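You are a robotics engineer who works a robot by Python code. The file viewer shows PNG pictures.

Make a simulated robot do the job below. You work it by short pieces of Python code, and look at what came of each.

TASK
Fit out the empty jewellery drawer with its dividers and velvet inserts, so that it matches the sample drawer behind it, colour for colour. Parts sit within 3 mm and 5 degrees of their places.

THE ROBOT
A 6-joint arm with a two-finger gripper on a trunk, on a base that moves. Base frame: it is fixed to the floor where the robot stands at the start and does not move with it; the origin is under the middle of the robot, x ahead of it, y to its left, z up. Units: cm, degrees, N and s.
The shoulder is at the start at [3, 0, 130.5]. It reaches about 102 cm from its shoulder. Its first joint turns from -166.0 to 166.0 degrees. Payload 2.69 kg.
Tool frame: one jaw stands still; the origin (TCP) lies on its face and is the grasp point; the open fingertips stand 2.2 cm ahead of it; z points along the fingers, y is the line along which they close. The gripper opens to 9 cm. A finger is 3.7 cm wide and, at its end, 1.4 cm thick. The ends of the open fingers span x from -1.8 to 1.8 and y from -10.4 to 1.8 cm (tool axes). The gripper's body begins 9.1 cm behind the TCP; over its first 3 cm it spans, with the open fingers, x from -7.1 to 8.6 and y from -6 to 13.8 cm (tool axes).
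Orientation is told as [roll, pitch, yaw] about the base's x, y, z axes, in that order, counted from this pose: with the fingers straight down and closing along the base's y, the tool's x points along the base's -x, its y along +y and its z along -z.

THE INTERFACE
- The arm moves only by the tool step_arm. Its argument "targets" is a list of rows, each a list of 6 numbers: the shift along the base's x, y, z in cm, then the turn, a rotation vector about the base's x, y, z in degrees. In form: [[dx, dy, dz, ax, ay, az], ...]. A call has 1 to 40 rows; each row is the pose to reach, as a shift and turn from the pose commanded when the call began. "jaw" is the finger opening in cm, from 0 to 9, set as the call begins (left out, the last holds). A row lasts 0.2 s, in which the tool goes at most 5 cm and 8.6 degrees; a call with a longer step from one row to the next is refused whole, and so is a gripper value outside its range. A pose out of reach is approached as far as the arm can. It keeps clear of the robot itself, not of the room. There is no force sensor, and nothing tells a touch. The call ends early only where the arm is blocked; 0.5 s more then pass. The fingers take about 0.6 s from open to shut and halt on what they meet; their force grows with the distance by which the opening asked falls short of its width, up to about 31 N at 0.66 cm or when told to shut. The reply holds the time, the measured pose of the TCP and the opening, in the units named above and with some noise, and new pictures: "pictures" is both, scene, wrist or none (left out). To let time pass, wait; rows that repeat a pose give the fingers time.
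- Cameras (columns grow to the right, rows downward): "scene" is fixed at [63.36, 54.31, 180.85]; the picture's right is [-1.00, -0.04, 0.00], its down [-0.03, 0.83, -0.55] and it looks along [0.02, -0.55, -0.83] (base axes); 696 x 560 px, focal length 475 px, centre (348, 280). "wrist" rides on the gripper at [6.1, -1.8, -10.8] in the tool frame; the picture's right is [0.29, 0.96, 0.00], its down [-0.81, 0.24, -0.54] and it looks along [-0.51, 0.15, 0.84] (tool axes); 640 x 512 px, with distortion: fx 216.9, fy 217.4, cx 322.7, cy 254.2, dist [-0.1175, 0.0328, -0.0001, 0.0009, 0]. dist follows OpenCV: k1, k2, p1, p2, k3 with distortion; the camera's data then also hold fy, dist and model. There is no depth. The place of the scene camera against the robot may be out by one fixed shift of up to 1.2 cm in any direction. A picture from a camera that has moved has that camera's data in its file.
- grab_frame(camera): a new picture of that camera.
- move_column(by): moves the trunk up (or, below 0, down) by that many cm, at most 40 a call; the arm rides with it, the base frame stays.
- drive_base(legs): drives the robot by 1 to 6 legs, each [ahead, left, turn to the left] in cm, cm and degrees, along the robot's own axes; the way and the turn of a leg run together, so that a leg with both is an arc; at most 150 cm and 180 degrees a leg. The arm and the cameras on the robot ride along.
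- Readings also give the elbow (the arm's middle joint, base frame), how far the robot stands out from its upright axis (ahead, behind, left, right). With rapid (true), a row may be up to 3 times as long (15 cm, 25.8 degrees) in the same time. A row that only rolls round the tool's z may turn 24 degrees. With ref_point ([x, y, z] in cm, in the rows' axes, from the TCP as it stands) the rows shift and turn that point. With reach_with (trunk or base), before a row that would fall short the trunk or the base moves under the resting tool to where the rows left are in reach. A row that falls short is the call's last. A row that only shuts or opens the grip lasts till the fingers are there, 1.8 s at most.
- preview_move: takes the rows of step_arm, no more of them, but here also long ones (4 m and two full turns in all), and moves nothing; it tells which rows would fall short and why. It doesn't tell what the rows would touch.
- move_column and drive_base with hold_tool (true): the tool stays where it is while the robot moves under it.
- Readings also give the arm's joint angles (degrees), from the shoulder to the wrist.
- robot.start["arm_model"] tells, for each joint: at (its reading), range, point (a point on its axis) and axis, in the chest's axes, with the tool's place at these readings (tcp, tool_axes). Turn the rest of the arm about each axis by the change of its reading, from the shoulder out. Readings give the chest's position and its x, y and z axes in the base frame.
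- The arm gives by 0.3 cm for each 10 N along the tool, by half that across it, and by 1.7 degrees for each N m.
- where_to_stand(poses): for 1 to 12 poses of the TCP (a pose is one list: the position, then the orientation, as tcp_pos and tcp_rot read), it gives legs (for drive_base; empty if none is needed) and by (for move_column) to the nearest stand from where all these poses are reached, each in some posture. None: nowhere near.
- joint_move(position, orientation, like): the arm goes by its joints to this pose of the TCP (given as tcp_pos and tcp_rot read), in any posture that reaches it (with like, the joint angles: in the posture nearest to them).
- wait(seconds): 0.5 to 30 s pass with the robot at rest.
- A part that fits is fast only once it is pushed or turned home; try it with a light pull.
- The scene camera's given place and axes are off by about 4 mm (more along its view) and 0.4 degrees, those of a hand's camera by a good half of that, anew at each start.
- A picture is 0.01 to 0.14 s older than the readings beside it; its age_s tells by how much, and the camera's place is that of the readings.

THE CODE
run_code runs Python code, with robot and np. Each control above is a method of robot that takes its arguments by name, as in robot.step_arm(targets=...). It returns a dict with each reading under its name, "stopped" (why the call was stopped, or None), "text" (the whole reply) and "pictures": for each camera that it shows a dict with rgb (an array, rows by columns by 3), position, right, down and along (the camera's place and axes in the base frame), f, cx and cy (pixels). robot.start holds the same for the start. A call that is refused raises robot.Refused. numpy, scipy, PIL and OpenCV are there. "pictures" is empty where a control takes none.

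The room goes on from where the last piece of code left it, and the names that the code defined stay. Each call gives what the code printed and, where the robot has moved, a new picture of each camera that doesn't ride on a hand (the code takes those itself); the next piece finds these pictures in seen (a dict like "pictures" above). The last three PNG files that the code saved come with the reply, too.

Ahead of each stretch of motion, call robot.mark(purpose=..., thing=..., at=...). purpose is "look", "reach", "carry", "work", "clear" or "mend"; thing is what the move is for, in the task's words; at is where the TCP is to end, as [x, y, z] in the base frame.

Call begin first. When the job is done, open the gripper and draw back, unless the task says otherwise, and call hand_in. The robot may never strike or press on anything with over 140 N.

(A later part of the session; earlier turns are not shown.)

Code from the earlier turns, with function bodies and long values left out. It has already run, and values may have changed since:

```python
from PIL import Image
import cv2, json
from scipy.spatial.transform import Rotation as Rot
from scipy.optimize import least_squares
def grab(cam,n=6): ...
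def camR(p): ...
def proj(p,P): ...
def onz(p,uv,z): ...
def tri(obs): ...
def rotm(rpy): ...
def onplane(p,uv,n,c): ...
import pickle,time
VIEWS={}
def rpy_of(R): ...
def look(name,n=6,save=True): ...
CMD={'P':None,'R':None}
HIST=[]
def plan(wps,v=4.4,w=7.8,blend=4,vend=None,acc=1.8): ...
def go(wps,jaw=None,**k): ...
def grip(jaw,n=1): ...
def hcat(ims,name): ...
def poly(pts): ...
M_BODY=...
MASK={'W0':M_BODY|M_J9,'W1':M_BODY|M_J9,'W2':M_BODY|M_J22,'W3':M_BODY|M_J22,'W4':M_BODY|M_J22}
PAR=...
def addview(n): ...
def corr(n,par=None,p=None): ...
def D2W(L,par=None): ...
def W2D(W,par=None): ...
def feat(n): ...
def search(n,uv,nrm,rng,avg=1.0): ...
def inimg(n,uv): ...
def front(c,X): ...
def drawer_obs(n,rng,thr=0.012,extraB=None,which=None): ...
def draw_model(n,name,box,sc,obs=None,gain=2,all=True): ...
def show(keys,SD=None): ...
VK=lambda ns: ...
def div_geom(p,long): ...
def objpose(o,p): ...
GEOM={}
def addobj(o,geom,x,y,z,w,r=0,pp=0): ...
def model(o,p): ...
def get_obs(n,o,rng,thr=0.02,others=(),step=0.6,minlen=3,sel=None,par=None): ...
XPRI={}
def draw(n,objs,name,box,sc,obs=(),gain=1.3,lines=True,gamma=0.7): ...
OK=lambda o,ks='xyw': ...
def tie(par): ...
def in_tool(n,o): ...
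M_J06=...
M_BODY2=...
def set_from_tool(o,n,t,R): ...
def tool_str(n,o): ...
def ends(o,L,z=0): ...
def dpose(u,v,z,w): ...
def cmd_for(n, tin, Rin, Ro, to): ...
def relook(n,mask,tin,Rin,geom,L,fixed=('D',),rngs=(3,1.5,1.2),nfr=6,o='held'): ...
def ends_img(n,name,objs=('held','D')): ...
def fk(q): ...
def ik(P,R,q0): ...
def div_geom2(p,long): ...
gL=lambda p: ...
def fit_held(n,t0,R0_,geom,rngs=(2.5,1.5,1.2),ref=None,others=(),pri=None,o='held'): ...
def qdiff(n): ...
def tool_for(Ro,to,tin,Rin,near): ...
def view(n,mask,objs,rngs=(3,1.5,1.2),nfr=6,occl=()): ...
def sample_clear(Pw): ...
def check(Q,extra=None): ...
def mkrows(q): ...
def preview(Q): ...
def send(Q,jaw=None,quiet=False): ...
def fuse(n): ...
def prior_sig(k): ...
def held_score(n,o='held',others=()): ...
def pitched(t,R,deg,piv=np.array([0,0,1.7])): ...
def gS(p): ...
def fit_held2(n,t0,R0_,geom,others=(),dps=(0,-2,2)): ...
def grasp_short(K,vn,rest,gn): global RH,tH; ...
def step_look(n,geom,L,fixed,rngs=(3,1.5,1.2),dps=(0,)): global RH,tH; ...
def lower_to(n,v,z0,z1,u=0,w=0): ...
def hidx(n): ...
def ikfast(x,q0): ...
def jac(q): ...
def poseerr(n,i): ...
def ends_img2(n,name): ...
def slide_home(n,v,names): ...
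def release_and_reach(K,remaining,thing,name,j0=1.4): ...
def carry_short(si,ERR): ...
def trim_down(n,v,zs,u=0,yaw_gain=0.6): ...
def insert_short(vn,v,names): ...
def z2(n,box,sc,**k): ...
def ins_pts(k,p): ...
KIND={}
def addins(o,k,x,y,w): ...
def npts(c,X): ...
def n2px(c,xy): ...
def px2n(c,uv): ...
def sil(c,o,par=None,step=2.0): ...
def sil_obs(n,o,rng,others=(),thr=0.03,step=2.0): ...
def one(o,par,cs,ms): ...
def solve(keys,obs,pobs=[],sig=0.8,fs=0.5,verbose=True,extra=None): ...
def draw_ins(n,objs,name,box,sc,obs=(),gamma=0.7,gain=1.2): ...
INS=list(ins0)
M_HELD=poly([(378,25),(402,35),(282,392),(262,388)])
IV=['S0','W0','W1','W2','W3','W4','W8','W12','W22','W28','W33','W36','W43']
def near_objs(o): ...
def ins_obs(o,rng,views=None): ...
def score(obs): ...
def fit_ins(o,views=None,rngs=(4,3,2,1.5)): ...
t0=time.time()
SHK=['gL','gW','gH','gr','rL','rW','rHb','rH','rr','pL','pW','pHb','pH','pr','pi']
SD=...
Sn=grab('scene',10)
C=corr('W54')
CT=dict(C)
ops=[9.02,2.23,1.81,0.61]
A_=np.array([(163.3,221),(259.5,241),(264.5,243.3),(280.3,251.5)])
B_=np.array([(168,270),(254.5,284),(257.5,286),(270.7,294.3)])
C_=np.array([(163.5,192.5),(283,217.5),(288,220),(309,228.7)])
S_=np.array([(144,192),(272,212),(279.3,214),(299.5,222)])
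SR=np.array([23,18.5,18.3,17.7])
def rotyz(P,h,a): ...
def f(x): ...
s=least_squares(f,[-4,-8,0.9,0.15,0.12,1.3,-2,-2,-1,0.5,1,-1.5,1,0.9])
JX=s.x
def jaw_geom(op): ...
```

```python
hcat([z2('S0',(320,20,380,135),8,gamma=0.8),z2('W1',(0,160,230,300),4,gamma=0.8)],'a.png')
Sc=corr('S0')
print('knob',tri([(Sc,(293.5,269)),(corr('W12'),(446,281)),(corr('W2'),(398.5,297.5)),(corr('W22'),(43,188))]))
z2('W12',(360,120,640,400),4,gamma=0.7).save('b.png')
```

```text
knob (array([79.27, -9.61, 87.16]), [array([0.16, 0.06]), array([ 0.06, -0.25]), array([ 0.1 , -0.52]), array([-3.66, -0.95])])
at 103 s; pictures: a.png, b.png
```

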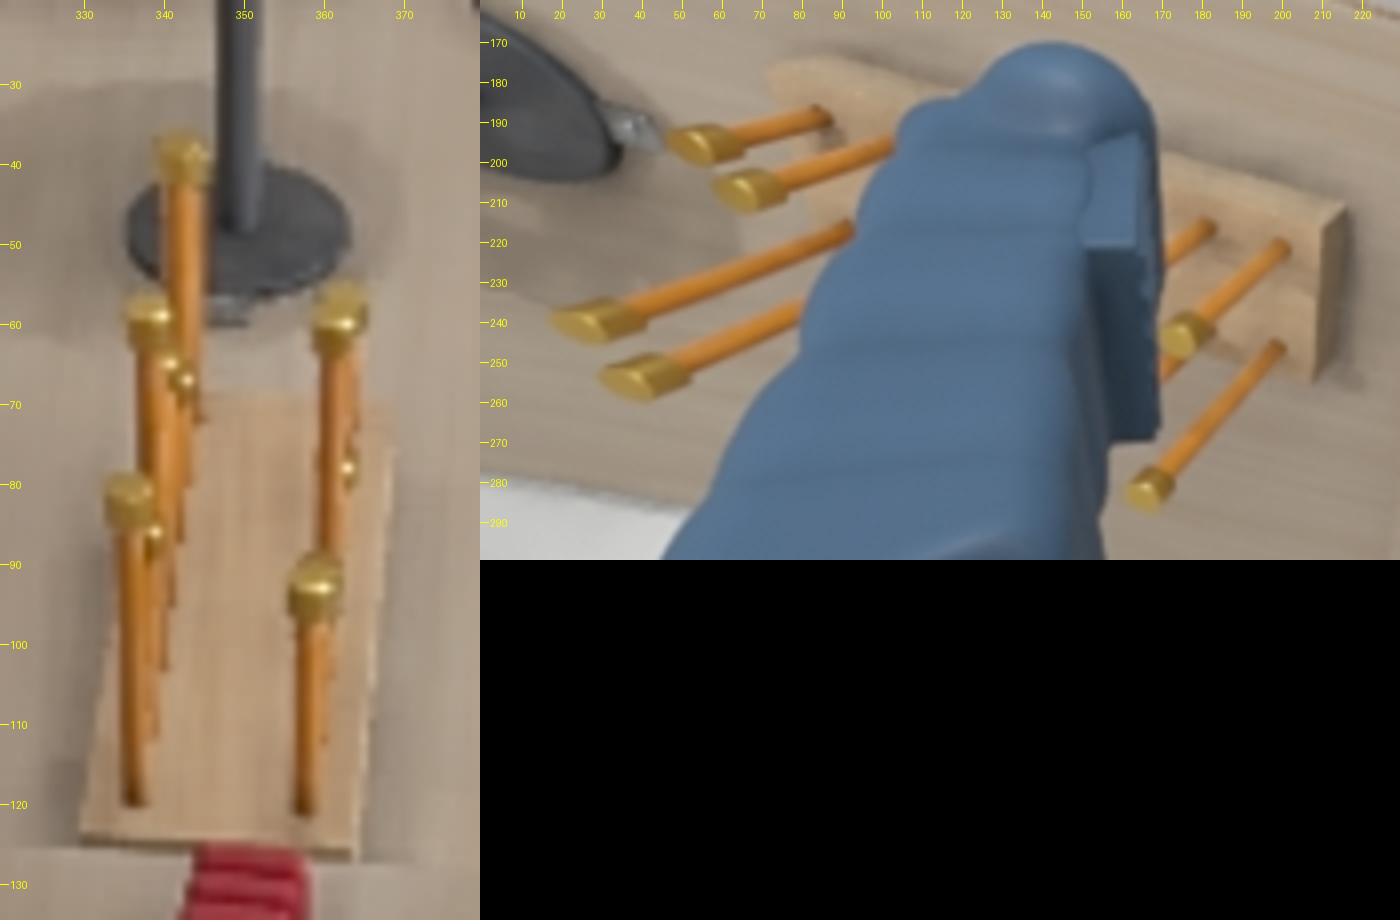

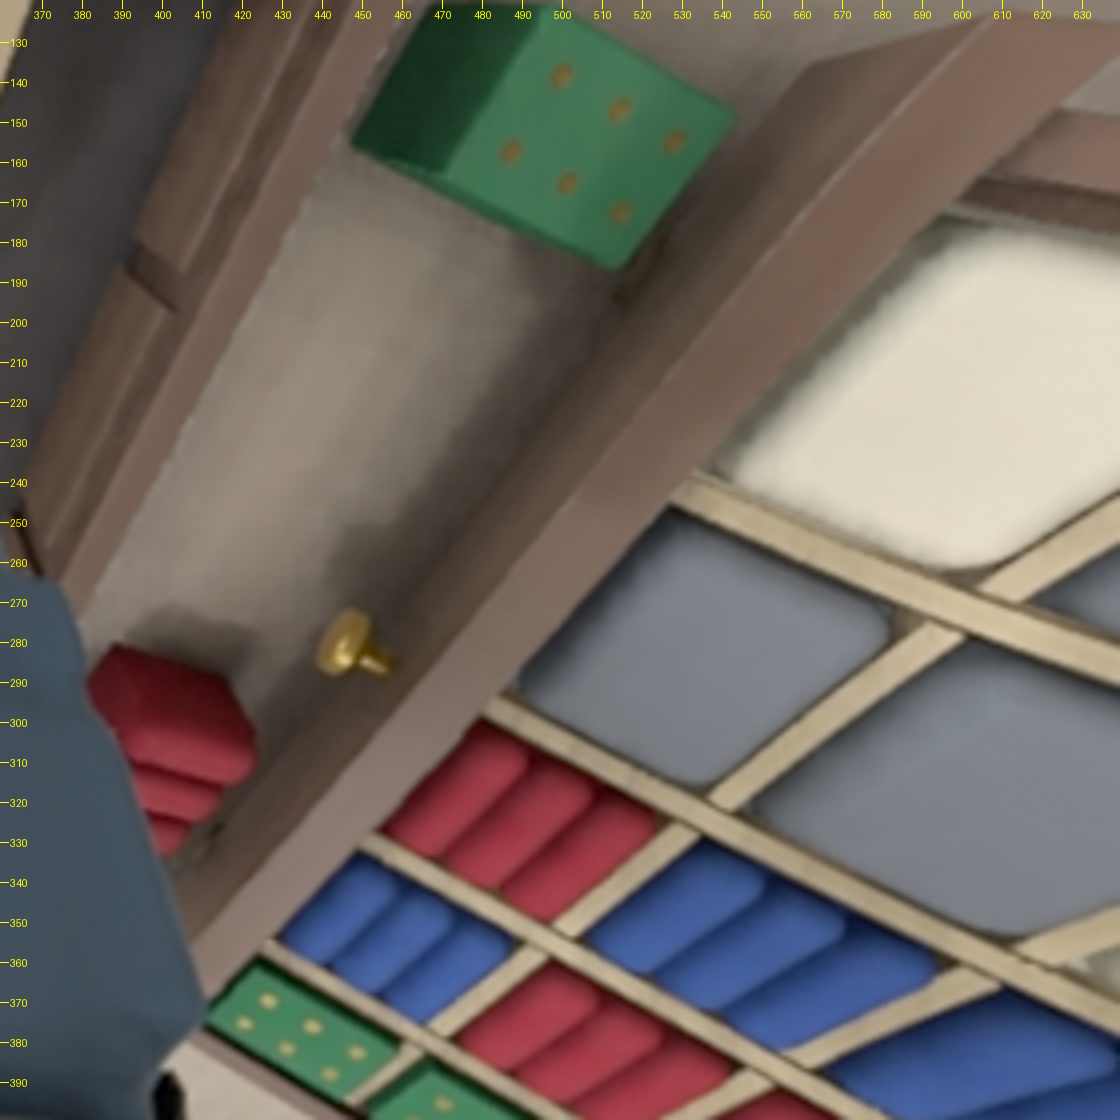

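```python
print(tri([(Sc,(335.5,80.5)),(corr('W1'),(166,282.5))]),tri([(Sc,(358.7,91.5)),(corr('W1'),(174.5,243.5))]))
PAR.update(gL=4.85,gW=3.07,gH=3.6,gr=0.1,rL=4.85,rW=4.24,rHb=2.9,rH=3.65,rr=0.7,ri=0.0,pL=4.87,pW=5.5,pHb=2.75,pH=3.72,pr=0.9,pi=0.0)
for o in ['red1','cream1','cream3','blue1','cream2']:
    res=[]; p0={k:PAR[k] for k in OK(o,'xyw')}
    for dw in ((0,90,8,98,-8,82) if KIND[o]=='p' else (0,8,-8)):
        PAR.update(p0); PAR[o+'w']+=dw; s,ob,SD=fit_ins(o,rngs=(2.5,2,1.5)); res.append((s,{k:PAR[k] for k in p0}))
    res.sort(key=lambda r:-r[0]); PAR.update(res[0][1]); print(o,[(round(s),np.round(list(d.values()),1).tolist()) for s,d in res])
def rect(c,w,hx,hy,n=12):
    t=np.linspace(-1,1,n); P=np.r_[np.c_[t*hx,t*0+hy],np.c_[t*hx,t*0-hy],np.c_[t*0+hx,t*hy],np.c_[t*0-hx,t*hy]]
    a=np.radians(w); return P@np.array([[np.cos(a),np.sin(a)],[-np.sin(a),np.cos(a)]])+c
def rdist(P,c,w,hx,hy):
    a=np.radians(w); q=(P-c)@np.array([[np.cos(a),-np.sin(a)],[np.sin(a),np.cos(a)]]); d=np.abs(q)-[hx,hy]
    return (np.linalg.norm(np.maximum(d,0),axis=1)+np.minimum(d.max(1),0)).min()
def finger_clear(o,yaw,width,left,op_extra=1.1):
    c=np.array([PAR[o+'x'],PAR[o+'y']]); ey=np.array([-np.sin(np.radians(yaw)),np.cos(np.radians(yaw))])
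    F=rect(c+ey*(width/2+0.35+0.95),yaw,1.9,0.95); M=rect(c-ey*(width/2+op_extra-0.35+1.2),yaw,2.25,1.2)
    out=[]
    for P in(F,M):
        d=[(rdist(P,np.array([PAR[k+'x'],PAR[k+'y']]),PAR[k+'w'],PAR[KIND[k]+'L']/2,PAR[KIND[k]+'W']/2),k) for k in left if k!=o]
        d.append((rdist(P,D2W([0,0,0])[0,:2],PAR['dth'],9.8,14.8),'D')); d.append((rdist(P,D2W([-9.65,0,0])[0,:2],PAR['dth'],0.8,15.65),'Dfront')); d.append((rdist(P,np.array([89.3,-9.9]),-2,9.9,15.7),'sample'))
        out.append(min(d))
    return out
for o in INS:
    w=(PAR[o+'w']+92)%180-92; k=KIND[o]
    print(o,round(PAR[o+'x'],1),round(PAR[o+'y'],1),[(round(y),[(round(a,1),b) for a,b in finger_clear(o,y,PAR[k+'W'],INS)]) for y in (w,w-180 if w>0 else w+180)])
print('red3 along L',finger_clear('red3',PAR['red3w']-90,4.85,INS))
```

```text
(array([ 72.98, -75.23,  93.43]), [array([0.3 , 0.78]), array([-1.06,  0.82])]) (array([ 65.81, -74.82,  90.15]), [array([0.41, 0.77]), array([-1.11,  0.91])])
red1 [(110, [68.0, -59.5, 81.8]), (102, [68.0, -59.5, 78.7]), (98, [68.0, -59.5, 87.0])]
cream1 [(87, [83.0, -54.4, 141.3]), (81, [82.9, -54.3, 40.9]), (77, [83.0, -54.3, 45.4]), (77, [83.1, -54.4, 127.4]), (74, [83.1, -54.3, 129.8]), (66, [82.9, -54.2, 56.2])]
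cream3 [(242, [72.4, -33.3, 144.8]), (195, [72.3, -33.4, 139.3]), (176, [72.3, -33.1, 242.4]), (175, [72.4, -33.3, 149.5]), (143, [72.3, -33.2, 241.9]), (108, [72.2, -33.3, 229.0])]
blue1 [(91, [71.6, -52.2, -23.2]), (84, [71.6, -52.2, -20.6]), (79, [71.6, -52.2, -26.7])]
cream2 [(123, [57.3, -51.8, 43.5]), (111, [57.3, -51.8, 49.3]), (95, [57.3, -52.0, 129.1]), (89, [57.4, -51.8, 42.1]), (84, [57.7, -51.7, 135.5]), (83, [57.7, -51.7, 134.3])]
cream1 83.0 -54.4 [(-39, [(np.float64(4.2), 'blue2'), (np.float64(5.2), 'blue1')]), (141, [(np.float64(5.8), 'blue1'), (np.float64(3.3), 'blue2')])]
red1 68.0 -59.5 [(82, [(np.float64(4.9), 'blue1'), (np.float64(2.8), 'blue1')]), (-98, [(np.float64(3.2), 'blue1'), (np.float64(4.6), 'cream2')])]
green1 48.1 -58.6 [(-90, [(np.float64(4.9), 'cream2'), (np.float64(7.9), 'grey2')]), (90, [(np.float64(8.2), 'grey2'), (np.float64(4.0), 'cream2')])]
blue1 71.6 -52.2 [(-23, [(np.float64(0.8), 'grey1'), (np.float64(0.0), 'red1')]), (157, [(np.float64(0.9), 'red1'), (np.float64(-0.1), 'grey1')])]
cream2 57.3 -51.8 [(43, [(np.float64(1.9), 'red2'), (np.float64(3.9), 'red1')]), (-137, [(np.float64(4.9), 'red1'), (np.float64(1.5), 'grey2')])]
blue2 81.7 -43.4 [(9, [(np.float64(3.3), 'grey1'), (np.float64(2.2), 'cream1')]), (-171, [(np.float64(3.1), 'cream1'), (np.float64(3.1), 'grey1')])]
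grey1 73.2 -44.2 [(-26, [(np.float64(2.1), 'cream3'), (np.float64(-0.1), 'blue1')]), (154, [(np.float64(0.8), 'blue1'), (np.float64(1.3), 'cream3')])]
red2 58.0 -42.8 [(-70, [(np.float64(3.3), 'grey3'), (np.float64(1.9), 'grey2')]), (110, [(np.float64(2.8), 'grey2'), (np.float64(2.9), 'grey3')])]
grey2 47.9 -45.9 [(-4, [(np.float64(1.0), 'blue3'), (np.float64(3.8), 'cream2')]), (176, [(np.float64(4.2), 'cream2'), (np.float64(0.1), 'blue3')])]
blue3 48.7 -37.5 [(3, [(np.float64(0.2), 'green2'), (np.float64(0.2), 'grey2')]), (-177, [(np.float64(1.1), 'grey2'), (np.float64(-0.6), 'green2')])]
cream3 72.4 -33.3 [(-35, [(np.float64(5.3), 'sample'), (np.float64(1.8), 'grey1')]), (145, [(np.float64(2.4), 'grey1'), (np.float64(4.4), 'sample')])]
grey3 59.1 -34.0 [(20, [(np.float64(3.3), 'green2'), (np.float64(-0.4), 'red2')]), (-160, [(np.float64(0.5), 'red2'), (np.float64(2.8), 'green2')])]
green2 50.0 -31.0 [(10, [(np.float64(2.7), 'Dfront'), (np.float64(-0.6), 'blue3')]), (-170, [(np.float64(0.3), 'blue3'), (np.float64(1.7), 'Dfront')])]
red3 76.1 -15.3 [(86, [(np.float64(1.3), 'D'), (np.float64(-2.2), 'sample')]), (-94, [(np.float64(-1.3), 'sample'), (np.float64(0.4), 'D')])]
green3 76.3 2.9 [(-5, [(np.float64(1.4), 'sample'), (np.float64(1.4), 'sample')]), (175, [(np.float64(1.7), 'sample'), (np.float64(1.1), 'sample')])]
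red3 along L [(np.float64(1.0646819932715026), 'sample'), (np.float64(0.9447936151813838), 'sample')]
at 103 s; pictures: none, as the robot has not moved
```

```python
def jaw_mask(op):
    S,_,_,a=jaw_geom(op); a=np.radians(a); h=JX[:2]; m=np.zeros((512,640),np.uint8)
    th=np.linspace(0,2*np.pi,16,endpoint=False); sph=np.array([[np.cos(t)*np.cos(e),np.sin(t)*np.cos(e),np.sin(e)] for t in th for e in np.linspace(-1.4,1.4,7)])
    tip=np.vstack([np.array([sx*JX[10],JX[11],JX[12]])+sph*(JX[13]+0.08) for sx in(-1,1)])
    pad=np.array([[sx*1.4,y,z] for sx in(-1,1) for y,z in((JX[6]+.08,JX[7]-.1),(JX[8]+.08,JX[9]),(JX[6]-1.5,JX[7]),(JX[8]-1.5,JX[9]))])
    body=np.array([[sx*w,y,z] for sx in(-1,1) for w,y,z in((1.8,-1.7,0.3),(1.9,-3.0,0.7),(2.1,-7.2,-6.3),(2.1,-3.9,-7.0),(2.0,-5.0,-2.0))])
    for G in(tip,pad,body):
        uv=proj(CT,np.array([rotyz(p,h,a) for p in G])); cv2.fillConvexPoly(m,cv2.convexHull(uv.astype(np.int32)),1)
    return cv2.dilate(m,np.ones((5,5),np.uint8))|M_BODY
VIEWS['_m']=dict(VIEWS['W1']); im=VIEWS['W1']['rgb'].copy(); im[jaw_mask(9.02)>0,0]=200; im2=VIEWS['W20']['rgb'].copy(); im2[jaw_mask(2.23)>0,0]=200; VIEWS.pop('_m')
hcat([Image.fromarray(im),Image.fromarray(im2)],'b.png')
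LEFT=list(INS); PLACED=[]
ZTOP={'g':0.85,'r':0.55,'p':0.45}
ROLL=1.5
def inhand_nom(o,axis,yaw,gap=0.0):
    k=KIND[o]; wd=PAR[k+axis]
    Rt=rotm([ROLL,0,yaw]); Ro,_=objpose(o,PAR); Rin=Rt.T@Ro
    top=np.array([0,-0.03-gap,0])+Rt.T@np.array([0,0,-ZTOP[k]])     # upper edge at the pad
    ey=rotm([0,0,yaw])[:,1]
    return top+Rt.T@(-ey*wd/2+np.array([0,0,-PAR[k+'H']])),Rin
def grasp_yaw(o,axis,near):
    w=PAR[o+'w']+(0 if axis=='W' else 90); return w+180*np.round((near-w)/180)
def grasp_pose(o,axis,near,gap):
    yaw=grasp_yaw(o,axis,near); tin,Rin=inhand_nom(o,axis,yaw,gap); Ro,to=objpose(o,PAR); Rt=Ro@Rin.T
    return np.r_[to-Rt@tin,ROLL,0,yaw],tin,Rin
ERR0=np.array([-0.17,0.18,0,0,0,0])
def reach_ins(o,axis,near,first=None):
    g,_,_=grasp_pose(o,axis,near,0.35); op=PAR[KIND[o]+axis]+1.1
    robot.mark(purpose='reach',thing=o[:-1]+' velvet insert',at=[float(x) for x in g[:3]])
    pre=g-ERR0; pre[2]=92.9
    q=np.r_[CMD['P'],CMD['rpy']]; w=[] if first is None else [first]
    b=(q if first is None else first).copy(); b[2]=max(94.6,q[2]+2); c=pre.copy(); c[2]=94.8; d=(b-c)[:2]; c[:2]+=d/np.linalg.norm(d)*1.5
    Q=plan(w+[b,c,pre],blend=([0.3] if w else [])+[2.4,2]); pv=preview(Q); assert check(Q)>2 and 'every' in pv,(pv,check(Q))
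    return Q,op
def look_ins(o,n,op,both=False):
    look(n,6,save=False); MASK[n]=jaw_mask(op); addview(n); fuse(n)
    p0={k:PAR[k] for k in OK(o,'xyw')}; res=[]
    for dw in ((0,90) if both else (0,)):
      for d2 in (0,-5,5):
        PAR.update(p0); PAR[o+'w']+=dw+d2; XPRI[o+'w']=(PAR[o+'w'],15)
        for rng in (7,5,3,2,1.5):
            ob=[sil_obs(n,o,rng,others=[k for k in near_objs(o) if k in LEFT or k=='D'],step=1.5)]; SD=solve(OK(o,'xyw'),ob,verbose=False)
        res.append((score(ob),{k:PAR[k] for k in p0},ob))
    XPRI.clear(); res.sort(key=lambda r:-r[0]); PAR.update(res[0][1]); ob=res[0][2]
    print(o,'was',np.round(list(p0.values()),2),[(round(s),np.round(list(d.values()),2).tolist()) for s,d,_ in res],'of',ob[0]['tot'])
    draw_ins(n,[o],'a.png',(160,120,400,340),4,ob); return ob
q=np.r_[CMD['P'],CMD['rpy']]; q[2]+=0.3
robot.mark(purpose='clear',thing='short divider',at=[float(q[0]),float(q[1]),93.0])
send(np.array([q]),jaw=1.8)
a=q.copy(); a[:3]+=rotm(q[3:])[:,1]*0.25+[0,0,0.6]
Q,op=reach_ins('green3','W',0,first=a); print(Q,op)
```

```text
t 103.8 n 1 cmd [61.34 -1.58 88.72  2.1   0.78 -1.75] | read-cmd [-0.18  0.23 -0.04  0.14  0.26 -0.2 ] grip 1.82 trunk -7.4
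Traceback (most recent call last):
  File "code69", line 52, in <module>
    Q,op=reach_ins('green3','W',0,first=a); print(Q,op)
         ~~~~~~~~~^^^^^^^^^^^^^^^^^^^^^^^^
  File "code69", line 34, in reach_ins
    Q=plan(w+[b,c,pre],blend=([0.3] if w else [])+[2.4,2]); pv=preview(Q); assert check(Q)>2 and 'every' in pv,(pv,check(Q))
                                                                                  ^^^^^^^^^^^^^^^^^^^^^^^^^^^^
AssertionError: ('every row is in reach', np.float64(0.21589693249647995))
at 104 s; pictures: scene, b.png
```

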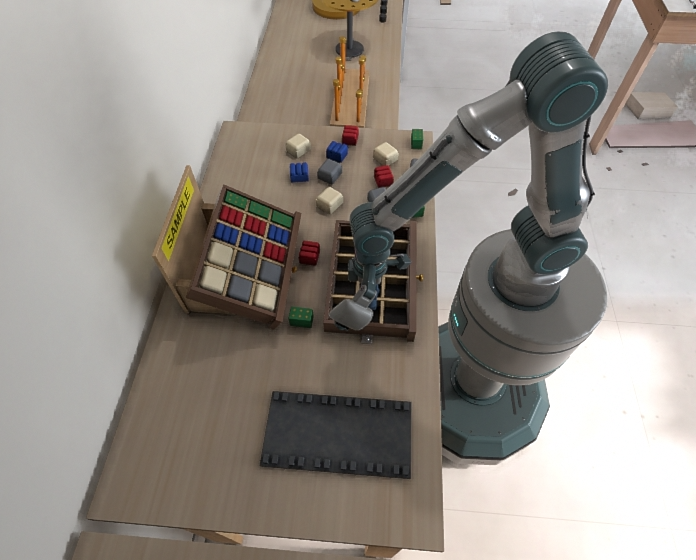

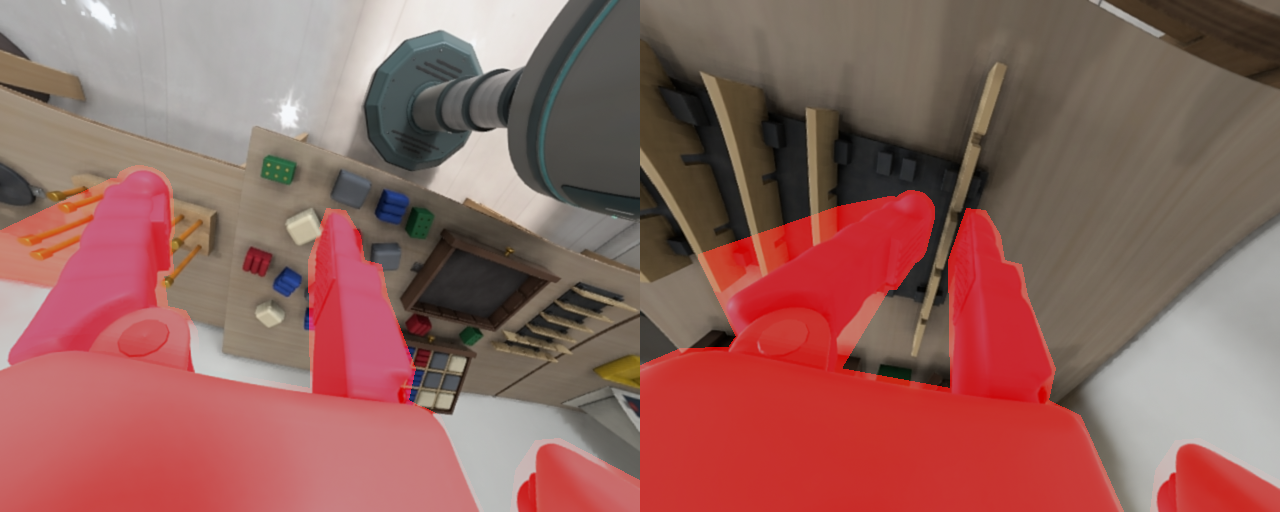

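```python
print(tri([(Sc,(282,321.3)),(corr('W2'),(495,298.3)),(corr('W3'),(519,247))])[0])
print(onz(corr('W12'),[(490,243),(430,318),(560,168)],89.65))
def sample_clear(Pw):
    x,y,z=Pw.T; x=x-0.034*y; top=90.4+np.clip(x-80.5,-1,20)*0.577; top=np.where(x>98,112,top)
    dx=np.maximum(0,79.6-x); dy=np.maximum(0,np.maximum(y-6.3,-26-y)); dz=np.maximum(0,(z-top)*0.87)
    return np.sqrt(dx**2+dy**2+dz**2).min()
BODY=np.array([[x,y,z] for x in(-7.1,0,8.6) for y in(-6,4,13.8) for z in(-9.1,-12)]+[[x,y,z] for x in(-2.1,2.1) for y in(1.8,-7) for z in(2.5,0)])
def reach_ins(o,axis,near,first=None,clear=2):
    g,_,_=grasp_pose(o,axis,near,0.35); op=PAR[KIND[o]+axis]+1.1
    robot.mark(purpose='reach',thing=o[:-1]+' velvet insert',at=[float(x) for x in g[:3]])
    pre=g-ERR0; pre[2]=92.9
    q=np.r_[CMD['P'],CMD['rpy']]; w=[] if first is None else [first]
    b=(q if first is None else first).copy(); b[2]=max(94.6,q[2]+2); c=pre.copy(); c[2]=94.8; d=(b-c)[:2]; c[:2]+=d/np.linalg.norm(d)*1.5
    Q=plan(w+[b,c,pre],blend=([0.3] if w else [])+[2.4,2]); pv=preview(Q); assert check(Q)>clear and 'every' in pv,(pv,check(Q))
    return Q,op
Q,op=reach_ins('green3','W',0,first=a,clear=0.8); print(Q,check(Q))
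r=send(Q,jaw=3.2)
ob=look_ins('green3','G1',r['grip_width'])
```

```text
[79.87  5.98 89.67]
[[ 78.35  -3.47  89.65]
 [ 77.99 -13.02  89.65]
 [ 79.47   3.25  89.65]]
[[61.35 -1.33 90.57  2.1   0.78 -1.75]
 [61.98 -1.08 94.08  2.07  0.75 -1.89]
 [65.96  0.47 94.67  1.9   0.52 -2.84]
 [70.06  2.06 94.72  1.73  0.29 -3.81]
 [73.65  3.46 94.77  1.57  0.09 -4.65]
 [75.86  4.32 93.89  1.5   0.01 -5.02]
 [76.69  4.64 92.9   1.5   0.   -5.04]] 1.026558931696982
t 105.7 n 7 cmd [76.69  4.64 92.9   1.5   0.   -5.04] | read-cmd [-0.01  0.17  0.17 -0.13  0.3   0.14] grip 3.18 trunk -7.4
green3 was [76.35  2.91 -5.04] [(70, [76.31, 2.87, -4.75]), (69, [76.31, 2.87, -4.49]), (65, [76.31, 2.9, -2.78])] of 115
at 106 s; pictures: scene, a.png
```

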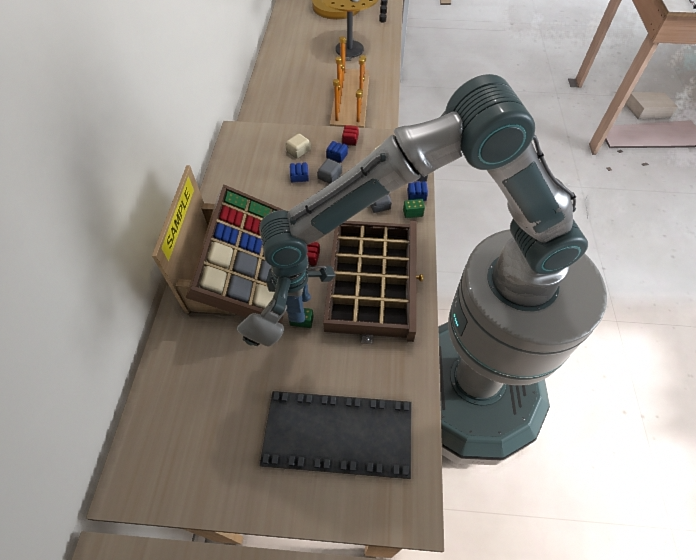

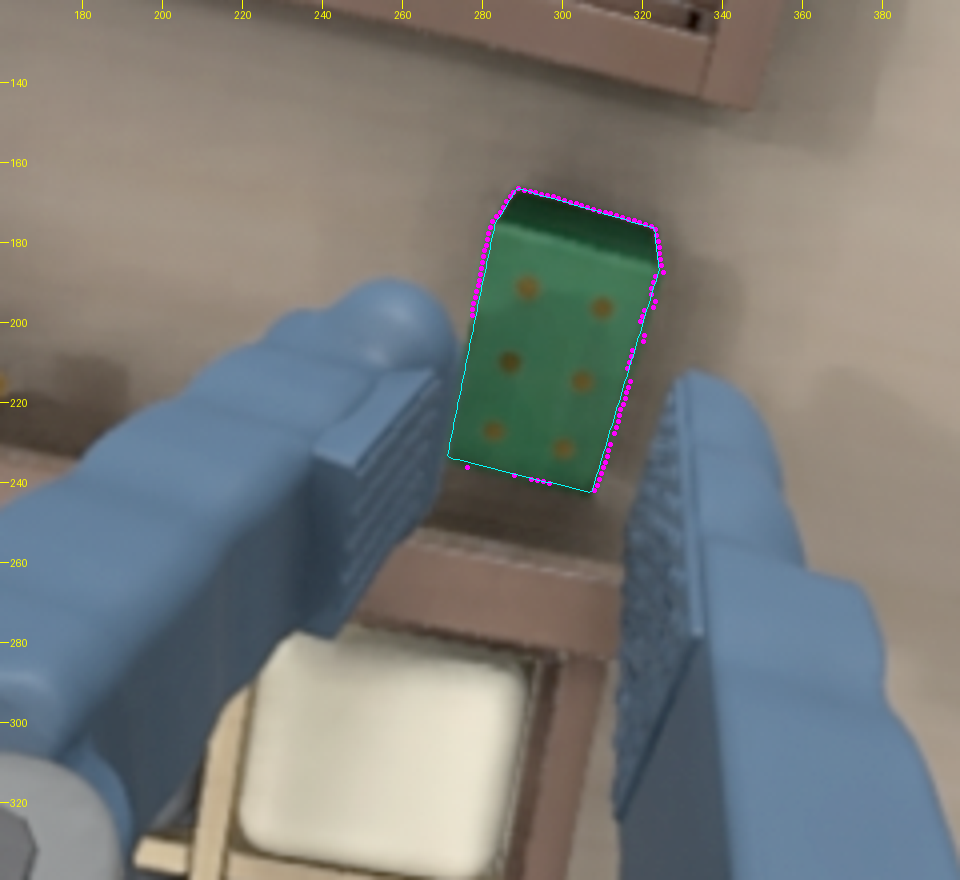

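```python
def descend_grip(o,axis,vn,op=None,squeeze=0.9):
    g,tin,Rin=grasp_pose(o,axis,CMD['rpy'][2],0.12); q=cmd_for(vn,tin,Rin,*objpose(o,PAR)); q[3:5]=[ROLL,0]
    a=q.copy(); a[2]+=1.8; a[:3]+=rotm(q[3:])[:,1]*0.25
    go([a,q],blend=0.7,v=2.2,jaw=op)
    r=grip(PAR[KIND[o]+axis]-squeeze); return r
def fit_held_ins(o,n,t0,R0_,others=(),sd=(0.3,0.12,0.12,2,1.5,1.0),rngs=(4,3,2,1.5)):
    KIND['hi']=KIND[o]; GEOM['hi']=GEOM[o]; set_from_tool('hi',n,t0,R0_); C=corr(n); piv=R0_.T@(np.array([0,t0[1],1.5])-t0)
    def pri(par):
        R,t=objpose('hi',par); tt=(t+R@piv-C['toolP'])@C['toolR']-(t0+R0_@piv); rv=Rot.from_matrix(C['toolR'].T@R@R0_.T).as_rotvec(degrees=True)
        return np.r_[tt,rv]/np.array(sd)
    for k in OK('hi','wrp'): XPRI[k]=(PAR[k],30)
    for rng in rngs:
        ob=[sil_obs(n,'hi',rng,others=others,step=1.5)]; SD=solve(OK('hi','xyzwrp'),ob,verbose=False,extra=pri,sig=1.2)
    XPRI.clear(); t,R=in_tool(n,'hi')
    print(n,'held: t',t,'dt',t-t0,'drot',Rot.from_matrix(R@R0_.T).as_rotvec(degrees=True),'score %d/%d'%(score(ob),ob[0]['tot']),'sd',np.array(list(SD.values())))
    return t,R,ob
def after_grip(o,axis,n,r):
    look(n,6,save=False); MASK[n]=jaw_mask(r['grip_width']); addview(n); fuse(n)
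    t0,R0_=inhand_nom(o,axis,grasp_yaw(o,axis,CMD['rpy'][2])); t0=t0+[0,0,corr(n)['toolP'][2]-(PAR['zt']+PAR[KIND[o]+'H']+ZTOP[KIND[o]])]
    t,R,ob=fit_held_ins(o,n,t0,R0_); draw_ins(n,['hi'],'b.png',(160,120,400,340),4,ob); return t,R
r=descend_grip('green3','W','G1',op=4.2)
tH,RH=after_grip('green3','W','G2',r)
```

```text
t 106.8 n 3 cmd [76.49  4.42 88.81  1.5   0.   -4.89] | read-cmd [ 0.    0.18  0.02 -0.26  0.28 -0.04] grip 4.18 trunk -7.4
t 107.3 n 1 cmd [76.49  4.42 88.81  1.5   0.   -4.89] | read-cmd [-0.05  0.07 -0.02 -0.24 -0.12 -0.06] grip 3.11 trunk -7.4
G2 held: t [-0.03 -1.65  4.17] dt [-0.03  0.03 -0.08] drot [-0.52 -0.03 -0.35] score 66/87 sd [0.05 0.03 0.08 0.76 0.61 1.23]
at 107 s; pictures: scene, b.png
```

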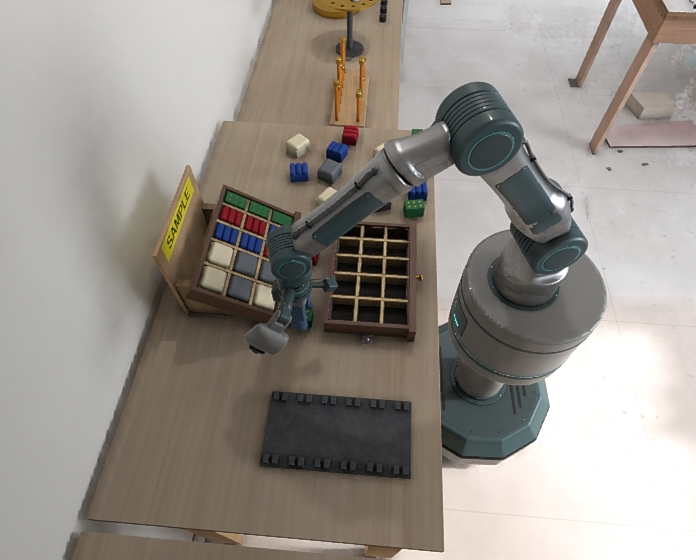

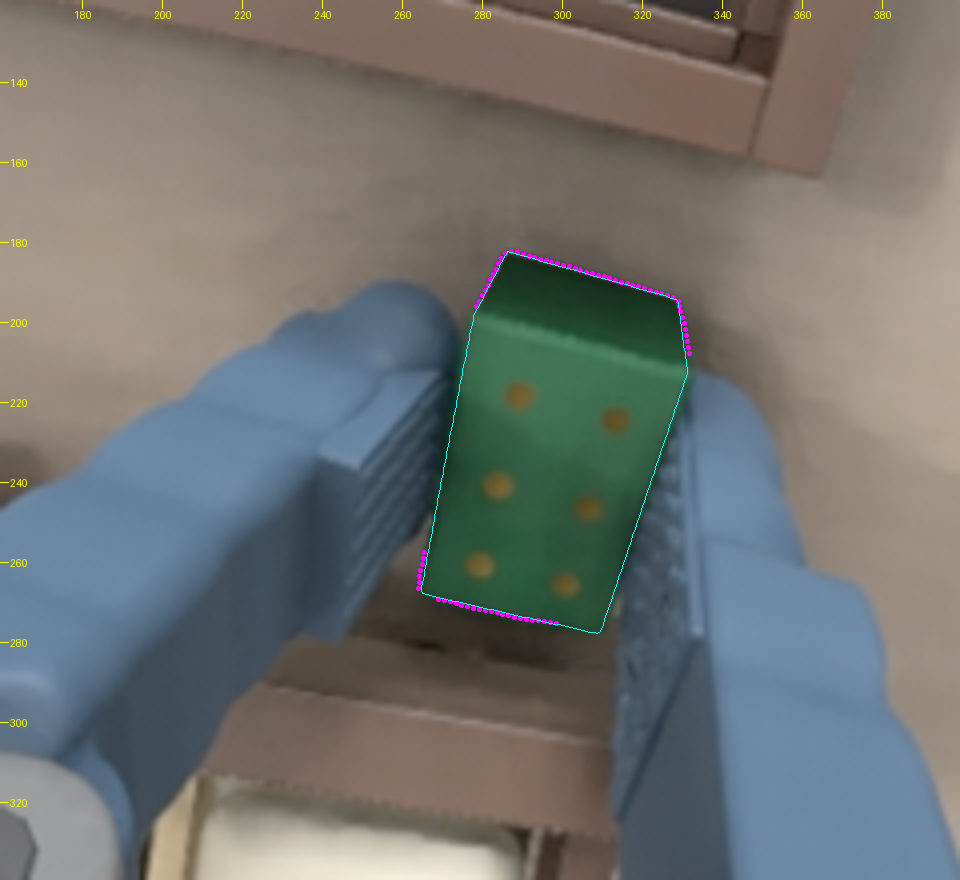

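```python
UC=[-(PAR['su']+0.3+PAR['a']-PAR['lt'])/2,0,(PAR['su']+0.3+PAR['a']-PAR['lt'])/2]
_e=[-PAR['b']+PAR['lt']-0.3]+[PAR['s%d'%i] for i in range(4)]+[PAR['b']-PAR['lt']+0.3]; VC=[(_e[i]+_e[i+1])/2 for i in range(5)]; print(UC,VC)
FIX=['D','LA','LB','P0','P1','P2','P3']
ERRD=np.array([-0.15,0.17,0,0,0,0])
def cell_pose(row,col,z,near):
    # the half turn of the insert that puts the hand's heading nearest to 'near'
    best=None
    for w in(0,180):
        Ro,to=dpose(UC[col],VC[row],z,w); h,_=tool_for(Ro,to,tH,RH,near)
        if best is None or abs(h[5]-near)<abs(best[0][5]-near): best=(h,Ro,to)
    return best
def carry_ins(o,row,col,near,clear=0.8,via=None):
    zh=89.85 if col==0 else 89.45
    h,_,_=cell_pose(row,col,zh,near); h=h-ERRD
    q=np.r_[CMD['P'],CMD['rpy']]; a=q.copy(); a[2]=95.8; b=h.copy(); b[2]=95.8; d=(a-b)[:2]; b[:2]+=d/np.linalg.norm(d)*0.8
    Q=plan([a]+([] if via is None else [via])+[b,h],blend=[2.8]+([] if via is None else [5])+[1.5]); pv=preview(Q)
    held=ins_pts(KIND[o],PAR)[:8]@RH.T+tH; assert check(Q,held)>clear and 'every' in pv,(pv,check(Q,held))
    robot.mark(purpose='carry',thing=o[:-1]+' velvet insert',at=[float(h[0]),float(h[1]),float(h[2]-2.2)])
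    LEFT.remove(o); return send(Q)
def hover_look(o,n,r,row,col,rngs=(5,3,1.5,1.2),refit=True):
    global tH,RH
    look(n,6,save=False); MASK[n]=jaw_mask(r['grip_width']); addview(n); fuse(n); KIND['hi']=KIND[o]; GEOM['hi']=GEOM[o]
    for rng in rngs:
        set_from_tool('hi',n,tH,RH)
        ob=[get_obs(n,f,rng,thr=0.012 if f=='D' else 0.04,others=FIX+PLACED+['hi']) for f in FIX]; SD=solve(VK([n]),ob,verbose=False)
    rr=np.concatenate([one(x,PAR,{},{}) for x in ob if x]); C=corr(n)
    print(n,'view n',len(rr),'med %.2f'%np.median(abs(rr)),'shift',np.array([PAR[k] for k in VK([n])]),'err',np.r_[C['toolP'],rpy_of(C['toolR'])]-HIST[-1]['cmd'])
    oh=[]
    if refit: tH,RH,oh=fit_held_ins(o,n,tH,RH,others=FIX+PLACED,sd=(0.12,0.08,0.1,1.5,1.5,0.7),rngs=(3,2,1.5))
    set_from_tool('hi',n,tH,RH); R,t=objpose('hi',PAR); d=W2D(t)[0]-[UC[col],VC[row],0]; w=(PAR['hiw']-PAR['dth']+90)%180-90
    print('   OFF u,v,z',d,'yaw %.2f'%w,'tilt',np.degrees(R[:2,2]))
    draw_ins(n,['hi'],'a.png',(140,100,440,360),4,[x for x in ob+oh if x]); return d,w
r=carry_ins('green3',0,2,-2)
d,w=hover_look('green3','G3',r,0,2)
```

```text
[-5.872691071652128, 0, 5.872691071652128] [-11.75150148691797, -7.074064747098282, -1.7973181299939704, 4.077189665036499, 10.551944534850158]
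t 110.4 n 10 cmd [ 66.42 -19.5   93.64   0.98   0.04  -2.26] | read-cmd [ 0.06  0.24 -0.01  0.08  0.28 -0.19] grip 3.11 trunk -7.4
G3 view n 842 med 0.21 shift [-0.07 -0.1   0.02  0.01 -0.02  0.03] err [-0.02  0.14  0.    0.15  0.18 -0.16]
G3 held: t [ 0.03 -1.62  4.1 ] dt [ 0.06  0.03 -0.07] drot [-0.98  0.54  0.2 ] score 82/88 sd [0.04 0.04 0.06 0.38 0.7  1.25]
   OFF u,v,z [ 0.06  0.01 89.52] yaw -0.35 tilt [ 0.68 -1.16]
at 110 s; pictures: scene, a.png
```

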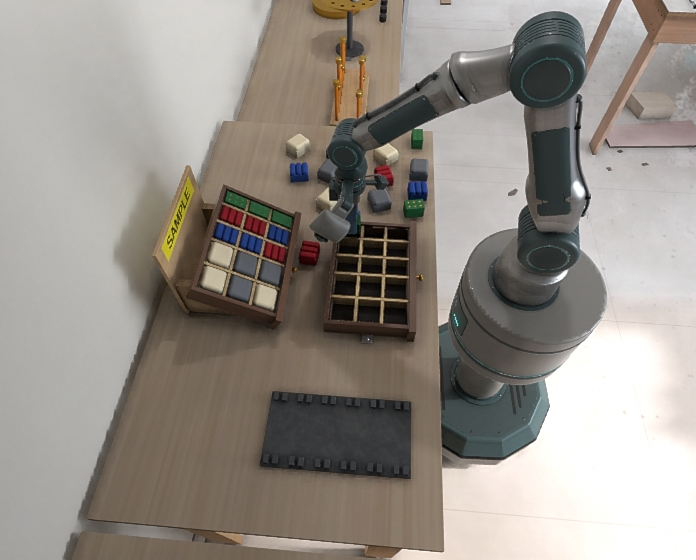

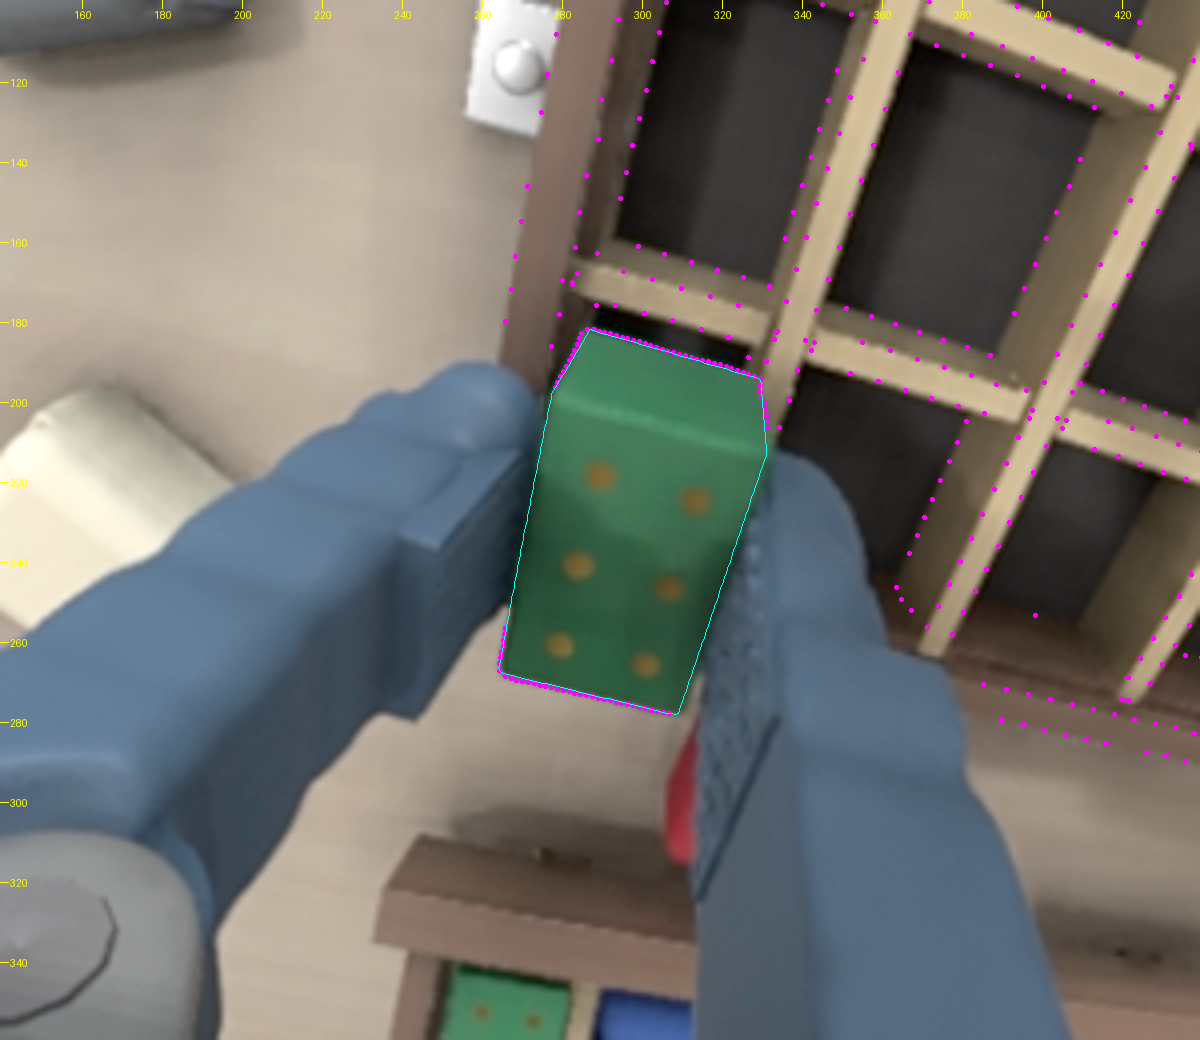

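```python
TIPZ=2.62
def lower_ins(n,d,w,obst):
    C=corr(n); q=np.r_[CMD['P'],CMD['rpy']]; dd=D2W([0,0,0])[0]-D2W([d[0],d[1],0])[0]
    q[:2]+=dd[:2]; q[5]-=w*(abs(w)>0.7)
    low=min((C['toolP']+C['toolR']@np.array(p))[2] for p in([0,0.6,TIPZ],[0,-HIST[-1]['grip']-1.1,TIPZ]))
    dz=low-(obst+0.12); zb=d[2]
    steps=[min(0.35,zb-89.1),zb-88.6,(zb-88.6+dz)/2+0.1,dz]
    return send(np.array([q-[0,0,s,0,0,0] for s in steps]))
r=lower_ins('G3',d,w,88.97)
d,w=hover_look('green3','G4',r,0,2,rngs=(3,1.5,1.2))
```

```text
t 111.9 n 4 cmd [ 66.36 -19.51  91.79   0.98   0.04  -2.26] | read-cmd [-0.13  0.17 -0.03  0.1   0.26 -0.17] grip 3.11 trunk -7.4
G4 view n 767 med 0.23 shift [ 0.06 -0.03 -0.02  0.03 -0.11 -0.01] err [-0.07  0.14 -0.05  0.22  0.05 -0.18]
G4 held: t [ 0.04 -1.63  4.05] dt [ 0.01 -0.01 -0.05] drot [ 0.38 -0.12 -0.08] score 43/54 sd [0.07 0.06 0.07 0.67 1.06 1.44]
   OFF u,v,z [-0.05 -0.01 87.65] yaw -0.29 tilt [ 0.43 -0.83]
at 112 s; pictures: scene, a.png
```

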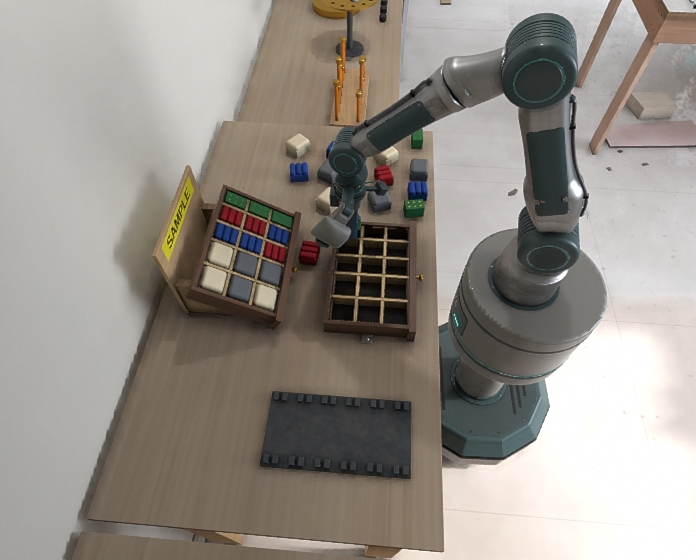

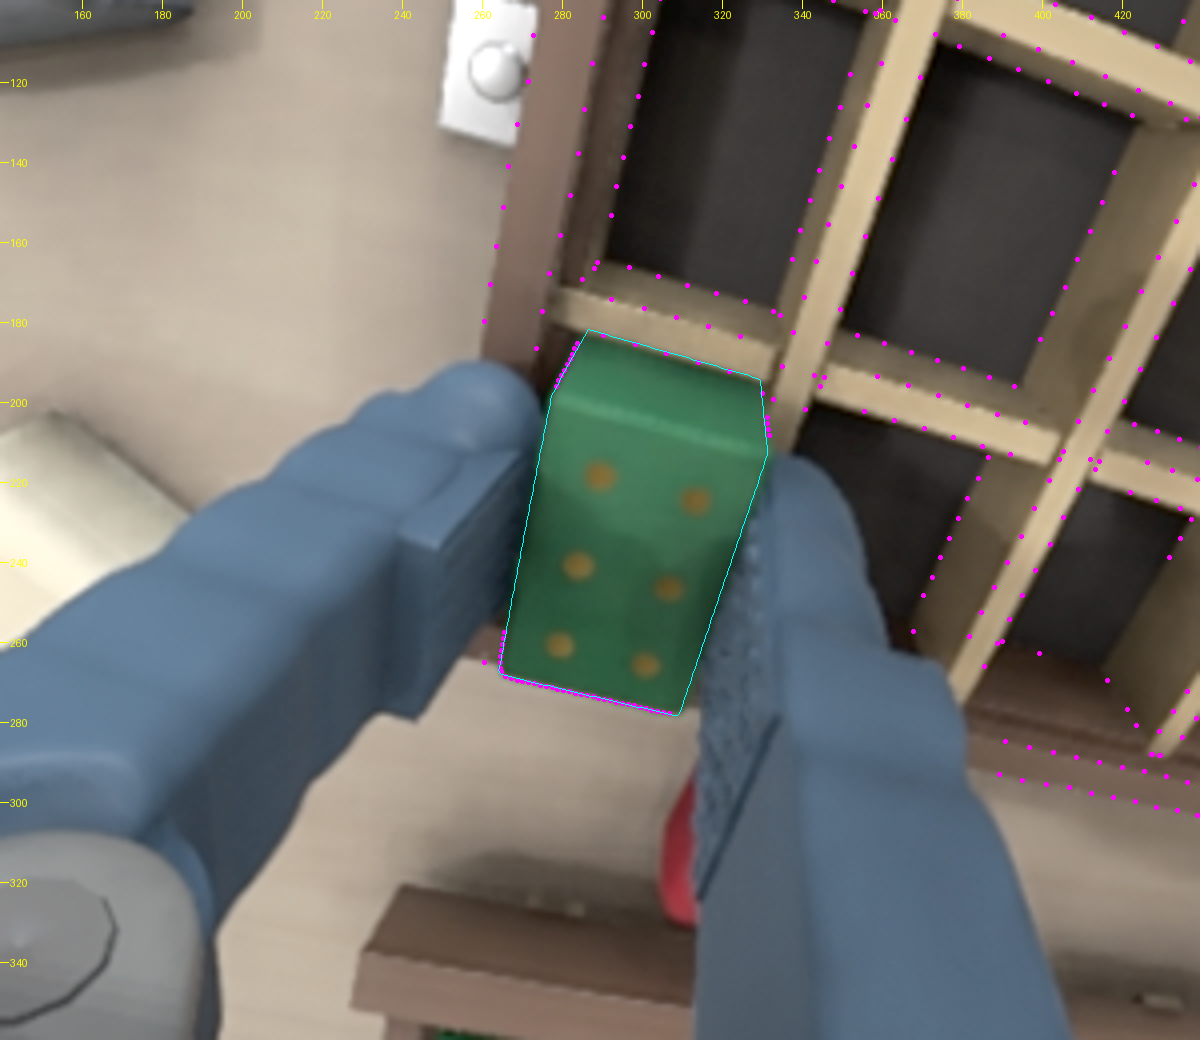

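```python
def release_ins(o,row,col,n,op):
    robot.mark(purpose='clear',thing=o[:-1]+' velvet insert',at=[float(x) for x in CMD['P']])
    r=grip(op)
    P=D2W([UC[col],VC[row],PAR['zf']])[0]; PAR.update({o+'x':P[0],o+'y':P[1],o+'z':P[2],o+'w':PAR['dth'],o+'r':0,o+'p':0}); PLACED.append(o); CELL[o]=(row,col)
    look(n,6,save=False); MASK[n]=jaw_mask(r['grip_width']); addview(n); fuse(n)
    for rng in (3,1.5,1.2):
        ob=[get_obs(n,f,rng,thr=0.012 if f=='D' else 0.04,others=FIX+PLACED) for f in FIX]; solve(VK([n]),ob,verbose=False)
    XPRI[o+'w']=(PAR[o+'w'],4)
    for rng in (4,3,2,1.5):
        oh=[sil_obs(n,o,rng,others=FIX+PLACED,step=1.5)]
        if oh[0] is None: break
        SD=solve(OK(o,'xyzw'),oh,verbose=False)
    XPRI.clear()
    print('   SEATED? off',W2D([PAR[o+'x'],PAR[o+'y'],PAR[o+'z']])[0]-[UC[col],VC[row],PAR['zf']],'yaw %.1f'%(PAR[o+'w']-PAR['dth']),'sd z %.2f'%SD[o+'z'])
    draw_ins(n,[o],'b.png',(180,120,400,330),5,[x for x in oh if x]); return r
CELL={}
r=release_ins('green3',0,2,'G5',3.9)
```

```text
t 112.7 n 1 cmd [ 66.36 -19.51  91.79   0.98   0.04  -2.26] | read-cmd [-0.07  0.31 -0.02  0.1   0.3  -0.18] grip 3.91 trunk -7.4
   SEATED? off [-0.26  0.07  0.45] yaw -1.9 sd z 0.14
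at 113 s; pictures: scene, b.png
```

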